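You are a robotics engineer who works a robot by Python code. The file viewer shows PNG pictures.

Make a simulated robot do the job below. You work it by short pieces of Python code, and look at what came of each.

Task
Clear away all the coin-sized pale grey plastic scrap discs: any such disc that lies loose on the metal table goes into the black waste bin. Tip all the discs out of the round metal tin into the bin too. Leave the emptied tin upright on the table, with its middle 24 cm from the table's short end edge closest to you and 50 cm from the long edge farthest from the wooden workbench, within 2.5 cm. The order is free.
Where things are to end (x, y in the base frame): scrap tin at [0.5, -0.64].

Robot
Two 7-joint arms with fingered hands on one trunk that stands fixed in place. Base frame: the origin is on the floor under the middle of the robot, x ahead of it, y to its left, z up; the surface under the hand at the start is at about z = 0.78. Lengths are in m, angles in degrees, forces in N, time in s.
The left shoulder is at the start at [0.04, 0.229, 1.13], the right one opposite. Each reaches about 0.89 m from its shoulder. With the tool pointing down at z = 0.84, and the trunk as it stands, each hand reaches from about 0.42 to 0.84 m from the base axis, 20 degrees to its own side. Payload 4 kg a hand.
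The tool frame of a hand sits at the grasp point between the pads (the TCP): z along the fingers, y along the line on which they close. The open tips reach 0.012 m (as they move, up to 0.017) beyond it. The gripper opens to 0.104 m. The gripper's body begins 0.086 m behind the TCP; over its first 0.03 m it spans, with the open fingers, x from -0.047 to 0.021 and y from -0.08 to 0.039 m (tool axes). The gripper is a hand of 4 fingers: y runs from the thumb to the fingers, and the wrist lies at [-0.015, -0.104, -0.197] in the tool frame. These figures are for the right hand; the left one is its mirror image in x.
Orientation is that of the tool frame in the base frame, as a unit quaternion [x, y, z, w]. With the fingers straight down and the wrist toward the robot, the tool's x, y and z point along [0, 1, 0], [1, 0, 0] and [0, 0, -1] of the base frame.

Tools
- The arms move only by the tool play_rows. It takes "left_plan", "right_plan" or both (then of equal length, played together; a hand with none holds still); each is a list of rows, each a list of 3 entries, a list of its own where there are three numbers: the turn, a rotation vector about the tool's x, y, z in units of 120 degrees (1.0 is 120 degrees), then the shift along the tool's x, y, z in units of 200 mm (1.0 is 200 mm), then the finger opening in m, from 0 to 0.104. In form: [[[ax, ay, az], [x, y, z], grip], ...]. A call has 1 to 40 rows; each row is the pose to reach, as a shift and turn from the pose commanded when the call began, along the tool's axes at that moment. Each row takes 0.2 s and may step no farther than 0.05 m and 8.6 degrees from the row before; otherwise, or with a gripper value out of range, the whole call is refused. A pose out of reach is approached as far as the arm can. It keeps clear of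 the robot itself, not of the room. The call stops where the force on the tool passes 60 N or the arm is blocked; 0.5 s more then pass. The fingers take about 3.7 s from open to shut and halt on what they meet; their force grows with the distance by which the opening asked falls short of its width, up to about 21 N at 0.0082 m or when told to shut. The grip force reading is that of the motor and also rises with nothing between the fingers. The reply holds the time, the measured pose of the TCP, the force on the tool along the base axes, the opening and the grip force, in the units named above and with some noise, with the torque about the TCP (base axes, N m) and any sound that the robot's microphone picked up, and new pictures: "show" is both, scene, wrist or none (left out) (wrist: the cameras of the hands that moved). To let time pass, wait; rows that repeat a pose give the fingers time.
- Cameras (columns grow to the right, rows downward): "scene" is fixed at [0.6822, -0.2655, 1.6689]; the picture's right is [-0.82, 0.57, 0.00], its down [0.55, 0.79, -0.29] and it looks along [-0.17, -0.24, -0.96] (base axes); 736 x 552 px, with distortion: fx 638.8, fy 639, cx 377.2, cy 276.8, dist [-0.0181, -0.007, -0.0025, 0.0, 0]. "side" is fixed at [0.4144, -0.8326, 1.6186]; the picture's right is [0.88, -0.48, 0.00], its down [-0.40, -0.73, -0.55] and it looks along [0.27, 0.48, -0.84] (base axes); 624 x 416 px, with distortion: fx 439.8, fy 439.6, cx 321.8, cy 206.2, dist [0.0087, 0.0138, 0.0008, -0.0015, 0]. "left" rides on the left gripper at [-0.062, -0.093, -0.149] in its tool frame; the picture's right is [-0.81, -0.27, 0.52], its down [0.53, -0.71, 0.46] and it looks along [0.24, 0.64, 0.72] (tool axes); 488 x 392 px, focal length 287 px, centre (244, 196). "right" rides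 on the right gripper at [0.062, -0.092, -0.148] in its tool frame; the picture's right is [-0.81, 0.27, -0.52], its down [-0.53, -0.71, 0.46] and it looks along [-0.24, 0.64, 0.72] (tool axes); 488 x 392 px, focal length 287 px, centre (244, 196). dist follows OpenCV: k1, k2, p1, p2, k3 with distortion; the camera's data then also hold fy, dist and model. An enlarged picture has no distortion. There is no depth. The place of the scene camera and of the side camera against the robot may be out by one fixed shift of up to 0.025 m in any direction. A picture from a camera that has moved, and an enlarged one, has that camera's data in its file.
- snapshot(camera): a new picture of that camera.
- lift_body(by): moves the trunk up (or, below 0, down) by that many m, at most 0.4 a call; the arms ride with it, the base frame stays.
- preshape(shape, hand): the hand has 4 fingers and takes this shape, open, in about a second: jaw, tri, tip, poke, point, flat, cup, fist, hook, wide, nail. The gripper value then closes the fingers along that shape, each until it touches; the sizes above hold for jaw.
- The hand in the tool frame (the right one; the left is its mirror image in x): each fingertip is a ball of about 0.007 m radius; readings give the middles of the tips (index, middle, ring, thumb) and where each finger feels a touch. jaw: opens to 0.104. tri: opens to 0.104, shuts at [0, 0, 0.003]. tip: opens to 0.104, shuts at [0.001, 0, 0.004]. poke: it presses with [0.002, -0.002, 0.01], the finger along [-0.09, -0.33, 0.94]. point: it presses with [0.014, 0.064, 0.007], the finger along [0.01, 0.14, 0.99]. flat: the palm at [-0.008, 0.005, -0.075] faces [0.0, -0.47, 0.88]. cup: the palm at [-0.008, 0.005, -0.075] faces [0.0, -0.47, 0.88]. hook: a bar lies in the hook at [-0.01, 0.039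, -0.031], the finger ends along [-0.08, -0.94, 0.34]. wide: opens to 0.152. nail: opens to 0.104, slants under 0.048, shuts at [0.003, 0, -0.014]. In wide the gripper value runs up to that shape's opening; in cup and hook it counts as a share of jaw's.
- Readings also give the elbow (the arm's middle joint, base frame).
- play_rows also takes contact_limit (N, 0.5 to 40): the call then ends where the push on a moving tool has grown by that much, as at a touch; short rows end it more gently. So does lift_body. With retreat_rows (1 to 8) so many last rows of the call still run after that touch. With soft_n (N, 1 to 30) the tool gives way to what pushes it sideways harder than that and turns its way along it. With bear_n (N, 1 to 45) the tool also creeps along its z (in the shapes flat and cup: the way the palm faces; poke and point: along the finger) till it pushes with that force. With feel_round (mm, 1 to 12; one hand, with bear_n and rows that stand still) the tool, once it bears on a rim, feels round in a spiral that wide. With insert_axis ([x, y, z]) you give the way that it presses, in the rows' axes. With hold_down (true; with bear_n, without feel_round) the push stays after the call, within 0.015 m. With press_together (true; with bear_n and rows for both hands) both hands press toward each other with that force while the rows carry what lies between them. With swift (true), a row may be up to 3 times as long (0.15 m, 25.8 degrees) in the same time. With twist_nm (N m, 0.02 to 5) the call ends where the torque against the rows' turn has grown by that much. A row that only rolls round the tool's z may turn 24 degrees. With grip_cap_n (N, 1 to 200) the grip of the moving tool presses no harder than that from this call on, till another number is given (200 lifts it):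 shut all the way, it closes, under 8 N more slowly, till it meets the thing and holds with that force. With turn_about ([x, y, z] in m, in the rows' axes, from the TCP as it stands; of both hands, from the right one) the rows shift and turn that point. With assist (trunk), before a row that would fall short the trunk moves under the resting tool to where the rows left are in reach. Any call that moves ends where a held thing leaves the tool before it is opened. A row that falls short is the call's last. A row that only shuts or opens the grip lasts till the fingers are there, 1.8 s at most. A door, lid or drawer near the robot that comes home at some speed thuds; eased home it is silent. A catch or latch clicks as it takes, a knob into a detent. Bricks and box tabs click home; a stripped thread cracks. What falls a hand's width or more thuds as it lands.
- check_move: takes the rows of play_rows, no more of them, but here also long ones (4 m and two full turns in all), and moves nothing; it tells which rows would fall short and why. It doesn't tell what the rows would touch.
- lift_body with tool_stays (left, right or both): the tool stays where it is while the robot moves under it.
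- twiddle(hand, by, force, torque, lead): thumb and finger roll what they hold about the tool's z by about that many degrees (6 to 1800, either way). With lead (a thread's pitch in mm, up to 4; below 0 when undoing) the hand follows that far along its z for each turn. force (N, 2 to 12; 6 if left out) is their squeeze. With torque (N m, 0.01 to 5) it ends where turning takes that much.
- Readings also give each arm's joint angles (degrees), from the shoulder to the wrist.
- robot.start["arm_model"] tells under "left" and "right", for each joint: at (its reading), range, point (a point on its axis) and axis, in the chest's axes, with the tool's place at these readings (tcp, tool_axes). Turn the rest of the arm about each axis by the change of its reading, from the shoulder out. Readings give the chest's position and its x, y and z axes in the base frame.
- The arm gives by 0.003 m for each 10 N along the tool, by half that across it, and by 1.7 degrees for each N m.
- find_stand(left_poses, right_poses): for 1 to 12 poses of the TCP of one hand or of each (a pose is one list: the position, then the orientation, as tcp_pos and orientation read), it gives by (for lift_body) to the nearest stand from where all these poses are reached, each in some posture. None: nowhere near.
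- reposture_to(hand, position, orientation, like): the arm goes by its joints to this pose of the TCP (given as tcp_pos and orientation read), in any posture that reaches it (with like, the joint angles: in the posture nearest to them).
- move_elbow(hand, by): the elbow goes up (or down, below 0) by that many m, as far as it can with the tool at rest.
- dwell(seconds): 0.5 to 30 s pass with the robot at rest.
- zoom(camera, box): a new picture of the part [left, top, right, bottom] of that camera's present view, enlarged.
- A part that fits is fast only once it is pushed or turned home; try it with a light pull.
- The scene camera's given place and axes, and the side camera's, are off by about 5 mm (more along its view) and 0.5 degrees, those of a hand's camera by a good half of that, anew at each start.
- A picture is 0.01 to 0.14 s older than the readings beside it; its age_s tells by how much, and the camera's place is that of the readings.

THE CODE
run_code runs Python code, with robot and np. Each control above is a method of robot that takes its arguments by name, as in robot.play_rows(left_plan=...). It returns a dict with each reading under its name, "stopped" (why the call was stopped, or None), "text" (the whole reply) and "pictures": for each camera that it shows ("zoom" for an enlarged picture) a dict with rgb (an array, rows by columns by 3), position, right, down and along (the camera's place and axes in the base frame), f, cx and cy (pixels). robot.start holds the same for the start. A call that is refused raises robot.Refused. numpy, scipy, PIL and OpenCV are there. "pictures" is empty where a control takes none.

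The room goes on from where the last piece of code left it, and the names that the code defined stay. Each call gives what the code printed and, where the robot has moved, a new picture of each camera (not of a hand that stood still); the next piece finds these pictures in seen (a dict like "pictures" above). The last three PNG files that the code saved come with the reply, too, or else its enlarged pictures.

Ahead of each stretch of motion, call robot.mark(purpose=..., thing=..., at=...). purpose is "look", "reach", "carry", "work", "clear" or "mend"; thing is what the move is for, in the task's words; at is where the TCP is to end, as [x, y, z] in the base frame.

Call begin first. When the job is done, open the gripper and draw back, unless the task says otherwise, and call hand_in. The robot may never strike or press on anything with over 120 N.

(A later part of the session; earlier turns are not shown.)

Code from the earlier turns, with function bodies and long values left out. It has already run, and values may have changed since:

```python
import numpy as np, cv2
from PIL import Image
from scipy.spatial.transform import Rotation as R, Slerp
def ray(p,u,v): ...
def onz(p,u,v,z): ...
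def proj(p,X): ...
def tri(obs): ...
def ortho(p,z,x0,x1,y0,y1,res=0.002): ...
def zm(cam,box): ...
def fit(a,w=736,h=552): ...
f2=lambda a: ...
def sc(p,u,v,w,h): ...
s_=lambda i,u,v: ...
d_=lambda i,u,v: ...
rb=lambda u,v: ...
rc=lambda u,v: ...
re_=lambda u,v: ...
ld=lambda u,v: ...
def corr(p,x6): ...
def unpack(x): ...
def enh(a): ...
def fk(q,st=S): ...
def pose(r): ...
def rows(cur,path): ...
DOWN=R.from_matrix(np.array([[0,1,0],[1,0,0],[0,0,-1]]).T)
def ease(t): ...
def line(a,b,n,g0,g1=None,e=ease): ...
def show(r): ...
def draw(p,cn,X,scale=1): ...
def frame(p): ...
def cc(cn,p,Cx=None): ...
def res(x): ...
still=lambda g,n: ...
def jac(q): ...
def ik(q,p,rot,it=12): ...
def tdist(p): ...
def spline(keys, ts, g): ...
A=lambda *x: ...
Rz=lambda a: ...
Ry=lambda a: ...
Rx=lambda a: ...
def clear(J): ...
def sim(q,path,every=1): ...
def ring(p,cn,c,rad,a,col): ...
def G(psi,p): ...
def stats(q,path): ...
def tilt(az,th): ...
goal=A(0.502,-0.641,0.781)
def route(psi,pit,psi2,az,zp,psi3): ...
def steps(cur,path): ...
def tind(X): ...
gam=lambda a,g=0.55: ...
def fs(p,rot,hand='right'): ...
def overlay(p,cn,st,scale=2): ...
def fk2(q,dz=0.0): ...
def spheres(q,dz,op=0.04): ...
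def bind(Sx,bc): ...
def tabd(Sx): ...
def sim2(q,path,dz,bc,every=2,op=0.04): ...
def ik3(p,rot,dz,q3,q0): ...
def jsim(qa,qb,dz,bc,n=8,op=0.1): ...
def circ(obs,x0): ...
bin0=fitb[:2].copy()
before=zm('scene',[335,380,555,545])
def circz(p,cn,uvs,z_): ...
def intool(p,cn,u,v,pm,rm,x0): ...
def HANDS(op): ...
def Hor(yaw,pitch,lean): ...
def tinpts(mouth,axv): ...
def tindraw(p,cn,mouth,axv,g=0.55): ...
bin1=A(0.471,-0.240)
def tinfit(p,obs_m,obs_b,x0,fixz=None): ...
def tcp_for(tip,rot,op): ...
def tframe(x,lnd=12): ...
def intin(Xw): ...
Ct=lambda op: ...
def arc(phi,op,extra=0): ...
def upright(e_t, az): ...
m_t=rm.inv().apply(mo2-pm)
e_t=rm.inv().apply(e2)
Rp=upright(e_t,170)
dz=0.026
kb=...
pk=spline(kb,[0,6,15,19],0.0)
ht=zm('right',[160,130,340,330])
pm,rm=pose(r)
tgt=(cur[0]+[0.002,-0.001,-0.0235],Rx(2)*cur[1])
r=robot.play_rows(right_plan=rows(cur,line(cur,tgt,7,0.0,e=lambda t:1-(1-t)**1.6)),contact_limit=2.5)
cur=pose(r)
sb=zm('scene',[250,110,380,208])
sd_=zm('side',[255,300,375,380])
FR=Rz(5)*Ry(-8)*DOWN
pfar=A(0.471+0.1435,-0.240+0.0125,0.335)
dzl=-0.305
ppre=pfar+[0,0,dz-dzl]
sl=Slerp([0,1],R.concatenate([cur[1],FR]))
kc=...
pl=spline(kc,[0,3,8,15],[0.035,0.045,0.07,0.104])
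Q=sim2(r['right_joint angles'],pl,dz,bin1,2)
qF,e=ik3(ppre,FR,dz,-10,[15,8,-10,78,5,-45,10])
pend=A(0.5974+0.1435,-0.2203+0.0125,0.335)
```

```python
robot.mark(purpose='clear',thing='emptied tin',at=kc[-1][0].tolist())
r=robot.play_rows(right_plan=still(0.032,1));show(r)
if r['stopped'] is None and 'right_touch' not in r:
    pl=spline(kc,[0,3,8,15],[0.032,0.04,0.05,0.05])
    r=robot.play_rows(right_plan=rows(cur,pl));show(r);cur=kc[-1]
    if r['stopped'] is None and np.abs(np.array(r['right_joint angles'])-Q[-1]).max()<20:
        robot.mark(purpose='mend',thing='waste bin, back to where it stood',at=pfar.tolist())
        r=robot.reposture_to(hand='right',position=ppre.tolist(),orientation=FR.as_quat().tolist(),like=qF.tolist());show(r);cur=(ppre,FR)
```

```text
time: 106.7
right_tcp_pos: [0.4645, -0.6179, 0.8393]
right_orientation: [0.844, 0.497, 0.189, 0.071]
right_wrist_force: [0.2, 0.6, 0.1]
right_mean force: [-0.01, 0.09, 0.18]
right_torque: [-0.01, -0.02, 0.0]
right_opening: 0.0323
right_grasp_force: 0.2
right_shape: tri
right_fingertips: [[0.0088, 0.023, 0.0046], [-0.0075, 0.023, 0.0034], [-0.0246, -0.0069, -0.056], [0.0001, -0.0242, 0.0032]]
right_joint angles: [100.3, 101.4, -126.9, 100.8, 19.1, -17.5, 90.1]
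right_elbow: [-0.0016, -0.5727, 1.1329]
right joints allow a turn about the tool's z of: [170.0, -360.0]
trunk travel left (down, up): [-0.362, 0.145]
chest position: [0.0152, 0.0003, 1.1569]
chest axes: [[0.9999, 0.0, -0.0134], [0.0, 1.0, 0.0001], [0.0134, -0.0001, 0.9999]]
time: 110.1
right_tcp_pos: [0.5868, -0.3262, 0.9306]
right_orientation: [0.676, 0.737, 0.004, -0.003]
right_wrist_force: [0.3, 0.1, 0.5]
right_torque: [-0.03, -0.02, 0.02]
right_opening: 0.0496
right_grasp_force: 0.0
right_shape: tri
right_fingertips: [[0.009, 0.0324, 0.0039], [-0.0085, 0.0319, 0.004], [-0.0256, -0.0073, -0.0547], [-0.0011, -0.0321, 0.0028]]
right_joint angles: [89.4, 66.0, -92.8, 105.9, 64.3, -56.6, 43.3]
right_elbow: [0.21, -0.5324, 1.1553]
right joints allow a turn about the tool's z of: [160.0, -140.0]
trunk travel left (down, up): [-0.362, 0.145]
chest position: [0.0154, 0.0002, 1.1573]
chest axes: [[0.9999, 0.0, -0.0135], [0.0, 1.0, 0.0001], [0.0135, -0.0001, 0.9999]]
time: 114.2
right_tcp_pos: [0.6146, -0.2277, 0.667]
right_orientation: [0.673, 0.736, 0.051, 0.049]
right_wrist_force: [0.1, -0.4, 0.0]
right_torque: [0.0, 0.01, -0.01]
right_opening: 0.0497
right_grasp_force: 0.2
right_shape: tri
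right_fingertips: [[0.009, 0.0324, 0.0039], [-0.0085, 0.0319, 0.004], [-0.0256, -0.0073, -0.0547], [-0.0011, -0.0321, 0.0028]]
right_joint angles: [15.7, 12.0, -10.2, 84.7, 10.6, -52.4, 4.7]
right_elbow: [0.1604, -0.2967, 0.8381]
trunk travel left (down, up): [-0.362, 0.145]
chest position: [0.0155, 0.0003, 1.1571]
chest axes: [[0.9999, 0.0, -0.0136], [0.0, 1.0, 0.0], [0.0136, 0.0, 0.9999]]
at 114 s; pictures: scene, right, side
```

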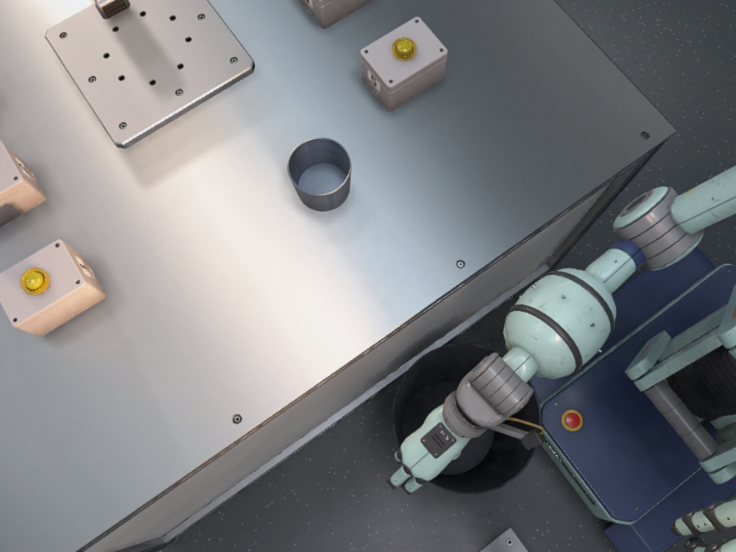

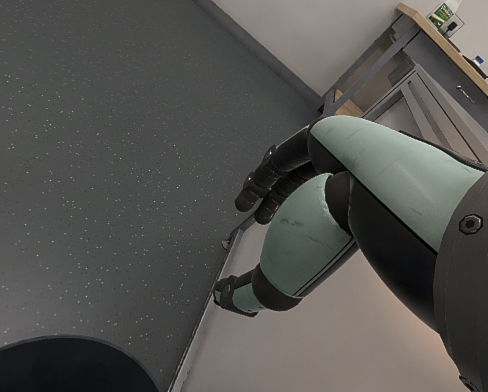

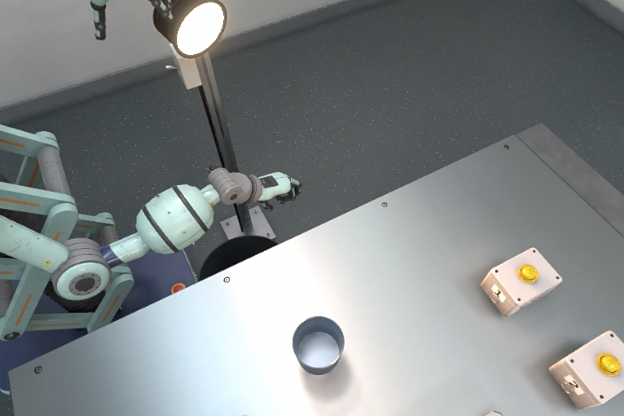

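```python
Hn=cc('right',seen['right']);pr=[onz(Hn,*uv,0.36) for uv in [(60,335),(120,350),(157,388)]];print(pr,[np.hypot(*(k[:2]-bin1)) for k in pr])
if all(abs(np.hypot(*(k[:2]-bin1))-0.148)<0.01 for k in pr):
    r=robot.lift_body(by=-0.332);show(r)
    cur=(pose(r)[0],FR)
    if r['stopped'] is None and 'right_touch' not in r:
        r=robot.play_rows(right_plan=rows(cur,[(pfar,FR,0.044),(pfar,FR,0.0),(pfar,FR,0.0)]));show(r);cur=(pfar,FR)
```

```text
[array([ 0.596, -0.164,  0.36 ]), array([ 0.6138, -0.2366,  0.36  ]), array([ 0.5974, -0.3043,  0.36  ])] [np.float64(0.14632810041428834), np.float64(0.14279903020197723), np.float64(0.14179327620642884)]
time: 118.9
right_tcp_pos: [0.6138, -0.2278, 0.3363]
right_orientation: [0.673, 0.736, 0.052, 0.05]
right_wrist_force: [-0.2, -0.8, -0.1]
right_torque: [-0.02, -0.05, -0.02]
right_opening: 0.0497
right_grasp_force: 0.1
right_shape: tri
right_fingertips: [[0.009, 0.0324, 0.0039], [-0.0085, 0.0319, 0.004], [-0.0256, -0.0073, -0.0547], [-0.0011, -0.0321, 0.0028]]
right_joint angles: [16.4, 11.7, -10.1, 83.7, 10.7, -52.2, 4.3]
right_elbow: [0.1641, -0.2937, 0.5094]
trunk travel left (down, up): [-0.03, 0.477]
chest position: [0.0115, -0.0012, 0.8236]
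chest axes: [[0.9999, 0.0, -0.0135], [0.0, 1.0, 0.0], [0.0135, 0.0, 0.9999]]
time: 122.4
right_tcp_pos: [0.6155, -0.2284, 0.3328]
right_orientation: [0.674, 0.736, 0.051, 0.049]
right_wrist_force: [-0.2, -0.4, -0.7]
right_mean force: [-0.72, -0.62, 0.17]
right_torque: [-0.05, 0.01, -0.12]
right_opening: 0.0
right_grasp_force: 20.9
right_shape: tri
right_fingertips: [[0.0129, 0.004, 0.0035], [-0.0105, 0.0024, 0.0023], [-0.0246, -0.0073, -0.062], [0.0024, -0.0107, 0.0025]]
right_touch: [[0.0137, 0.0004, 0.0029], [-0.01, -0.0022, 0.001], -, [0.0007, -0.0053, 0.0038]]
right_joint angles: [16.7, 13.0, -11.9, 83.2, 10.8, -51.6, 6.4]
right_elbow: [0.1661, -0.2975, 0.51]
right joints allow a turn about the tool's z of: [30.0, -100.0]
trunk travel left (down, up): [-0.03, 0.477]
chest position: [0.0116, -0.0012, 0.8238]
chest axes: [[0.9999, 0.0, -0.0137], [0.0, 1.0, 0.0001], [0.0137, -0.0001, 0.9999]]
at 122 s; pictures: scene, right, left, side
```

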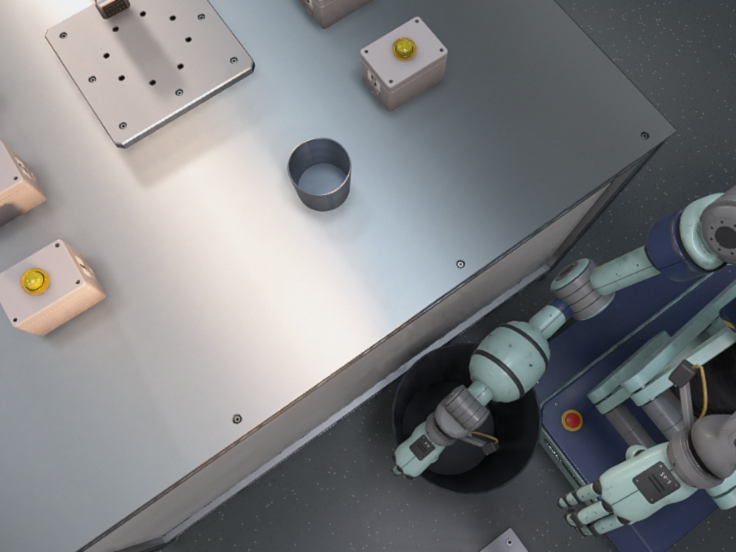

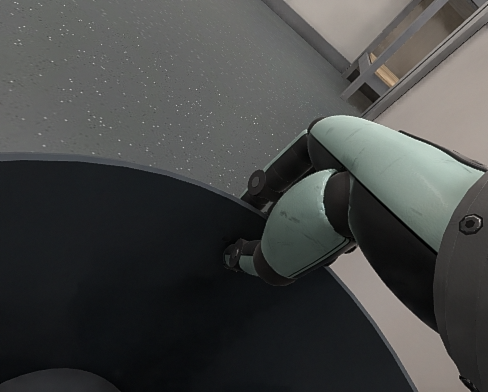

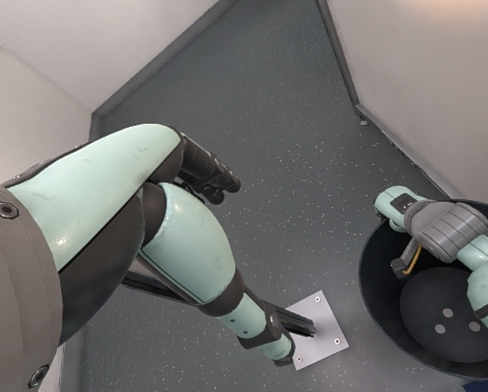

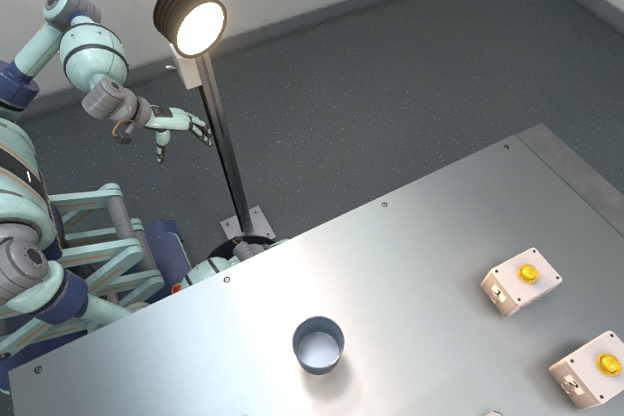

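```python
k9=[cur,(cur[0]+[0,0,0.013],FR),(cur[0]+[0.114,0.021,0.013],FR),(cur[0]+[0.129,0.022,-0.001],FR)]
pm_=spline(k9,[0,3,15,19],0.0)
chk=robot.check_move(right_plan=rows(cur,pm_))['text'];print(chk)
if 'every row' in chk:
    robot.mark(purpose='mend',thing='waste bin, back to where it stood',at=k9[-1][0].tolist())
    r=robot.play_rows(right_plan=rows(cur,pm_));show(r);cur=k9[-1]
    after=zm('scene',[335,380,555,545])
    Image.fromarray(np.hstack([gam(before['rgb']),gam(after['rgb'])])).save('a.png')
```

```text
every row is in reach
right fingertips at the last pose, as now bent (base frame): [[0.748, -0.193, 0.329], [0.748, -0.216, 0.33], [0.731, -0.231, 0.392], [0.735, -0.204, 0.328]]
time: 126.6
right_tcp_pos: [0.7445, -0.2051, 0.3342]
right_orientation: [0.674, 0.736, 0.05, 0.049]
right_wrist_force: [1.0, 1.0, -3.0]
right_torque: [0.03, 0.01, -0.09]
right_opening: 0.0
right_grasp_force: 20.8
right_shape: tri
right_fingertips: [[0.0078, 0.0035, 0.0041], [-0.0095, 0.0036, 0.0029], [-0.0257, -0.004, -0.0659], [-0.0009, -0.0086, 0.0022]]
right_touch: [[0.0092, 0.0, 0.0032], [-0.0075, 0.0005, 0.0018], -, [-0.0013, -0.005, 0.0041]]
right_joint angles: [45.0, 7.5, -22.3, 38.8, 17.3, -35.2, 4.9]
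right_elbow: [0.3001, -0.2651, 0.6004]
right joints allow a turn about the tool's z of: [40.0, 0.0]
trunk travel left (down, up): [-0.03, 0.477]
chest position: [0.012, 0.0005, 0.8231]
chest axes: [[0.9999, 0.0, -0.0141], [0.0, 1.0, 0.0001], [0.0141, -0.0001, 0.9999]]
at 127 s; pictures: scene, right, side, a.png
```

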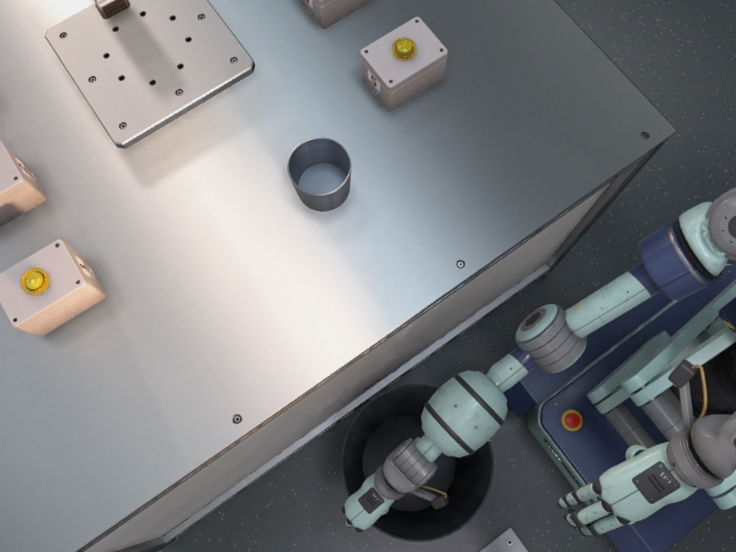

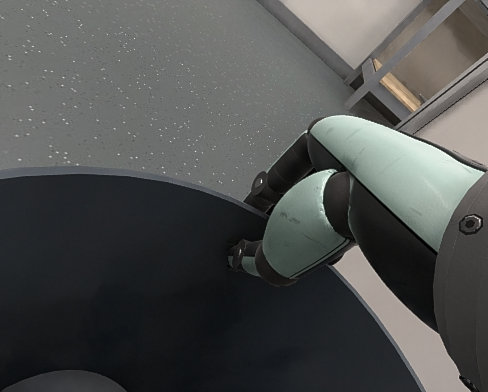

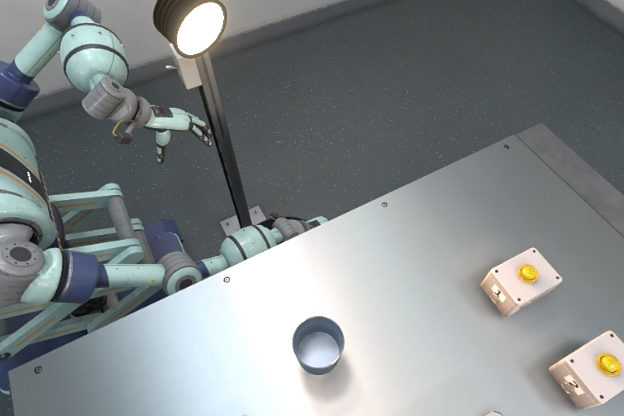

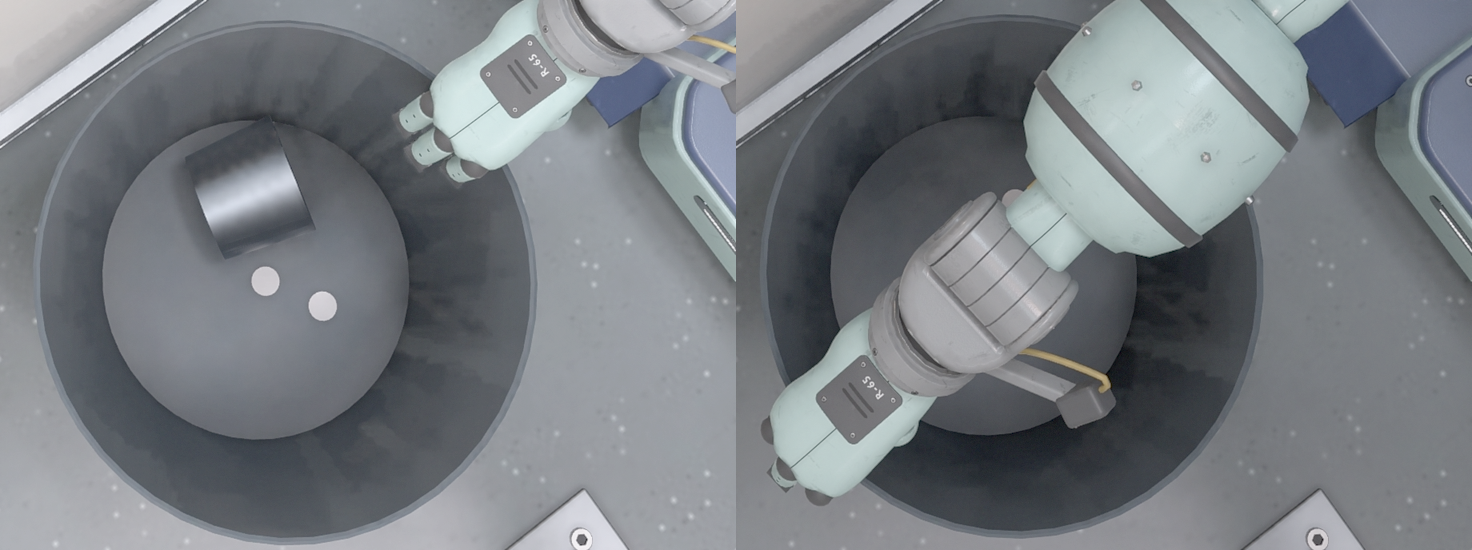

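```python
robot.mark(purpose='clear',thing='waste bin',at=[0.62,-0.42,1.03])
tgt=(cur[0]+[0,0,-0.001],FR)
r=robot.play_rows(right_plan=rows(cur,[(tgt[0],FR,0.0),(tgt[0],FR,0.04)]));show(r)
if r['stopped'] is None and 'right_touch' not in r:
    r=robot.lift_body(by=0.306);cur=pose(r)
    kz=[cur,(A(0.72,-0.24,0.88),FR),(A(0.62,-0.42,1.03),Rz(5)*DOWN)]
    pz_=spline(kz,[0,7,14],[0.04,0.075,0.104]);print(steps(cur,pz_))
    Q=sim2(r['right_joint angles'],pz_,0,bin0,3)
    chk=robot.check_move(right_plan=rows(cur,pz_))['text'];print(chk)
    if 'every row' in chk and min(tabd(spheres(q,0)[0]).min() for q in Q)>0.035 and steps(cur,pz_)[0]<0.05:
        r=robot.play_rows(right_plan=rows(cur,pz_));show(r);cur=kz[-1]
after=zm('scene',[335,380,555,545])
Image.fromarray(np.hstack([gam(before['rgb']),gam(after['rgb'])])).save('a.png')
sd_=zm('side',[255,305,375,385]);Image.fromarray(tindraw(sd_,'side',A(0.5,-0.64,0.85),A(0,0,-1),0.9)).save('b.png')
```

```text
time: 128.4
right_tcp_pos: [0.7429, -0.2054, 0.3308]
right_orientation: [0.673, 0.736, 0.05, 0.048]
right_wrist_force: [0.9, 0.2, 0.7]
right_torque: [0.01, 0.06, -0.01]
right_opening: 0.037
right_grasp_force: 0.1
right_shape: tri
right_fingertips: [[0.0091, 0.0271, 0.0047], [-0.0078, 0.0268, 0.0039], [-0.0246, -0.0066, -0.055], [-0.0005, -0.0282, 0.0034]]
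right_joint angles: [45.0, 7.4, -22.3, 38.4, 17.4, -34.8, 4.6]
right_elbow: [0.3031, -0.2622, 0.6009]
right joints allow a turn about the tool's z of: [40.0, 0.0]
trunk travel left (down, up): [-0.03, 0.477]
chest position: [0.0117, 0.0006, 0.823]
chest axes: [[0.9999, 0.0, -0.0137], [0.0, 1.0, 0.0], [0.0137, 0.0, 0.9999]]
(np.float64(0.04879678725246291), np.float64(1.6983457355909035))
0 [ 0.744 -0.206  0.649] [ 45.   8. -22.  41.  17. -37.   5.] E [ 0.309 -0.264  0.903] W [ 0.615 -0.231  0.829] tab 0.097 bin 0.265(18) e 0.0001
3 [ 0.735 -0.218  0.759] [ 43.  14. -21.  65.  18. -58.   9.] E [ 0.297 -0.3    0.898] W [ 0.606 -0.244  0.94 ] tab 0.092 bin 0.376(18) e 0.0001
6 [ 0.72 -0.24  0.88] [ 48.  18. -18.  79.  22. -76.   9.] E [ 0.311 -0.327  0.925] W [ 0.591 -0.266  1.061] tab 0.100 bin 0.497(18) e 0.0001
9 [ 0.675 -0.319  0.965] [ 52.  27. -12.  87.  31. -91.   5.] E [ 0.309 -0.38   0.957] W [ 0.556 -0.344  1.153] tab 0.116 bin 0.554(7) e 0.0001
12 [ 0.625 -0.411  1.025] [  56.   36.   -6.   87.   40. -102.   -1.] E [ 0.297 -0.43   0.996] W [ 0.521 -0.435  1.221] tab 0.153 bin 0.602(7) e 0.0001
13 [ 0.62 -0.42  1.03] [  57.   37.   -5.   86.   41. -103.   -2.] E [ 0.296 -0.435  1.001] W [ 0.517 -0.444  1.227] tab 0.158 bin 0.607(7) e 0.0001
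every row is in reach
right fingertips at the last pose, as now bent (base frame): [[0.645, -0.411, 1.023], [0.647, -0.428, 1.023], [0.614, -0.448, 1.082], [0.591, -0.424, 1.023]]
time: 136.6
right_tcp_pos: [0.6195, -0.4219, 1.0265]
right_orientation: [0.675, 0.738, -0.001, -0.001]
right_wrist_force: [0.0, 0.7, 0.1]
right_torque: [-0.02, 0.0, 0.0]
right_opening: 0.1002
right_grasp_force: 0.0
right_shape: tri
right_fingertips: [[0.0075, 0.057, 0.0037], [-0.0081, 0.0594, 0.0045], [-0.0246, -0.0066, -0.055], [0.0, -0.0601, 0.0006]]
right_joint angles: [55.6, 37.5, -3.9, 87.7, 41.2, -103.6, -1.6]
right_elbow: [0.2817, -0.4379, 0.9983]
right joints allow a turn about the tool's z of: [140.0, -80.0]
trunk travel left (down, up): [-0.336, 0.171]
chest position: [0.016, -0.0011, 1.1299]
chest axes: [[0.9999, 0.0, -0.0137], [0.0, 1.0, 0.0001], [0.0137, -0.0001, 0.9999]]
at 137 s; pictures: scene, right, left, side, a.png, b.png
```

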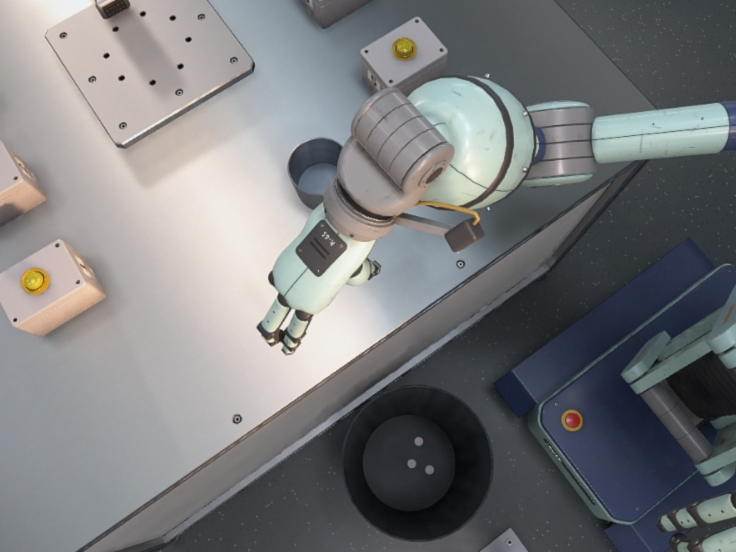

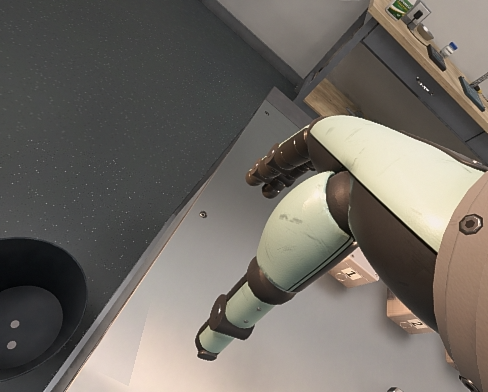

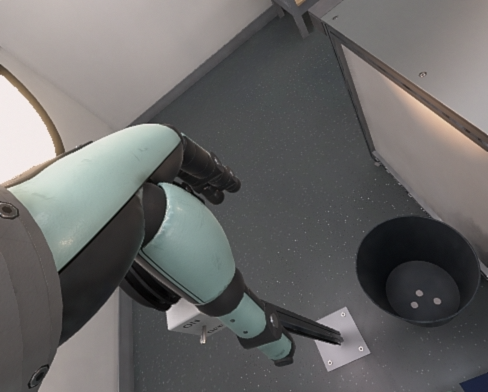

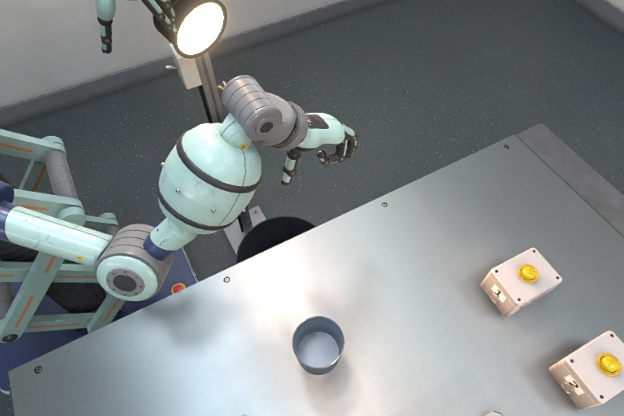

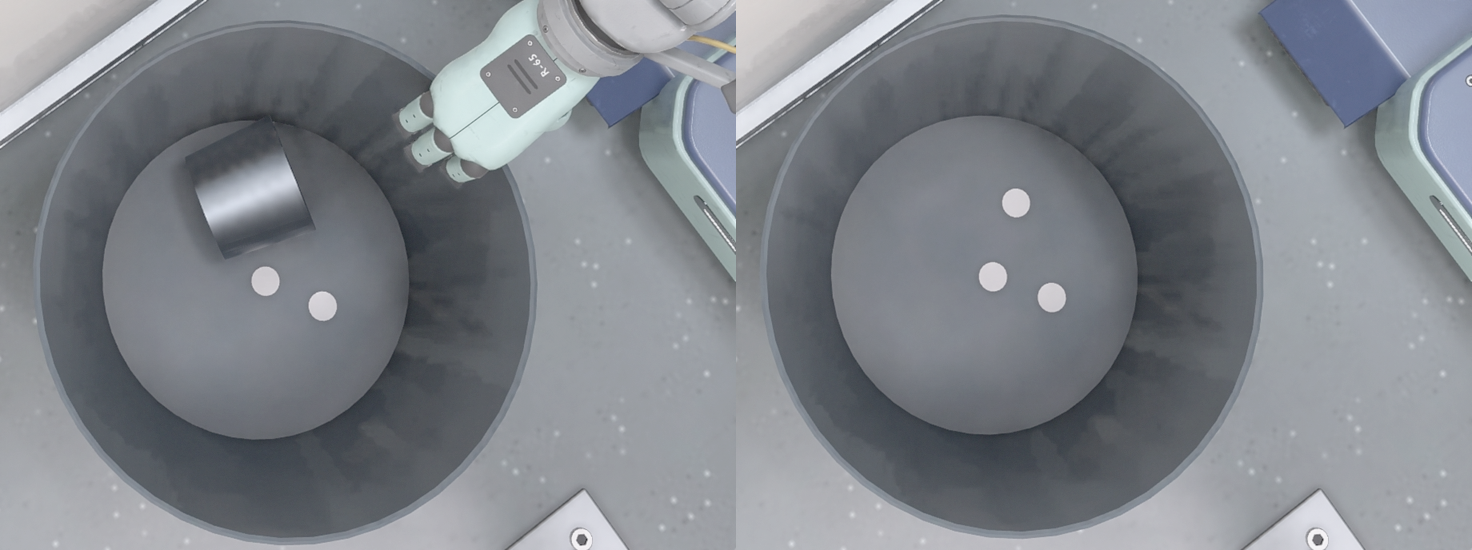

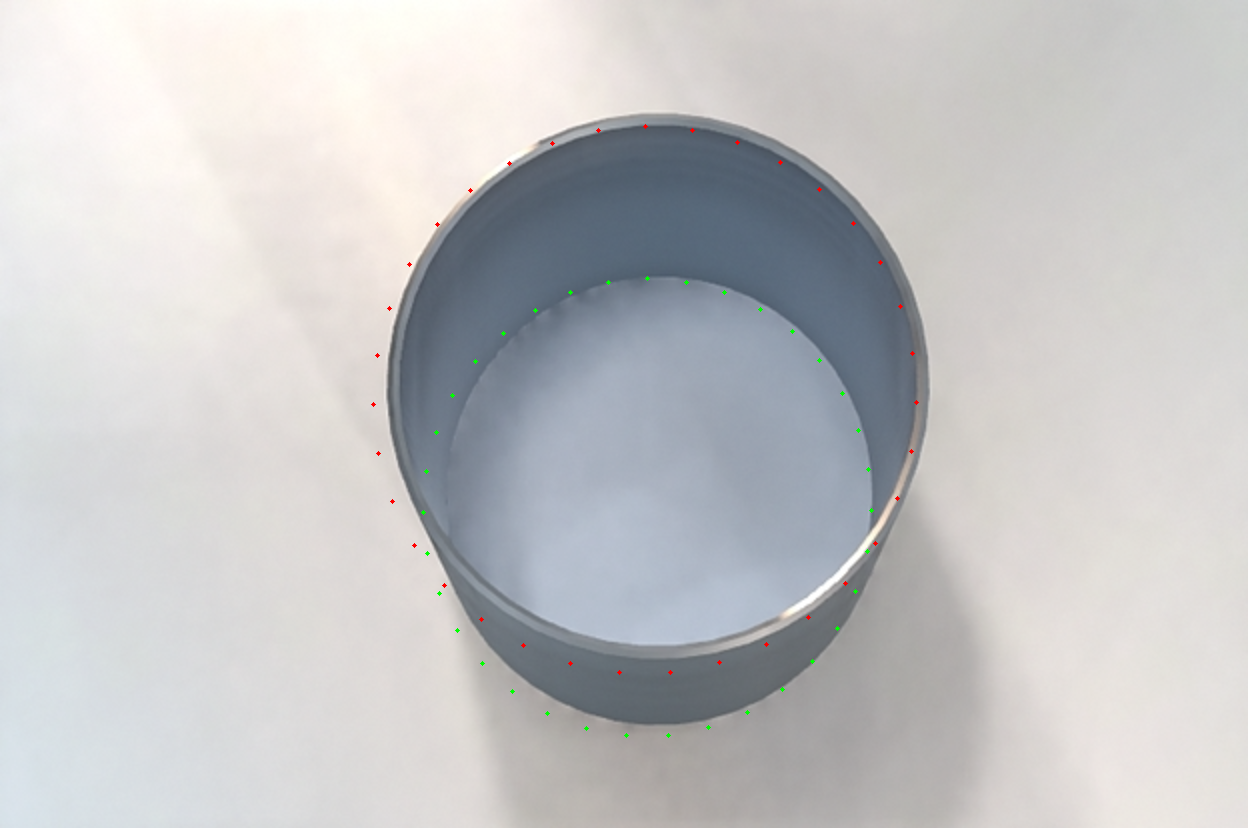

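```python
tc=circz(sd_,'side',[(u/2,v/2) for u,v in [(387,390),(660,112),(930,385),(660,659)]],0.8494);print('tin',tc,'from edges',tc[0]-0.0035,-0.401-tc[1])
b1=circz(after,'scene',[(95,274),(402,275),(250,434),(243,115)],0.012);print('bin moved',b1[:2]-A(0.5954,-0.2209))
print('bin turned',np.degrees(np.arctan2(306-281,322.5-265.5)-np.arctan2(297.5-276.5,1051.5-993)))
```

```text
tin [ 0.5032 -0.639   0.0451] from edges 0.4996855892517354 0.2380072012544815
bin moved [ 0.0025 -0.0062]
bin turned 3.9352511191123263
at 137 s; pictures: none, as the robot has not moved
```

Request:
hand_in()

```text
Handed in.
```

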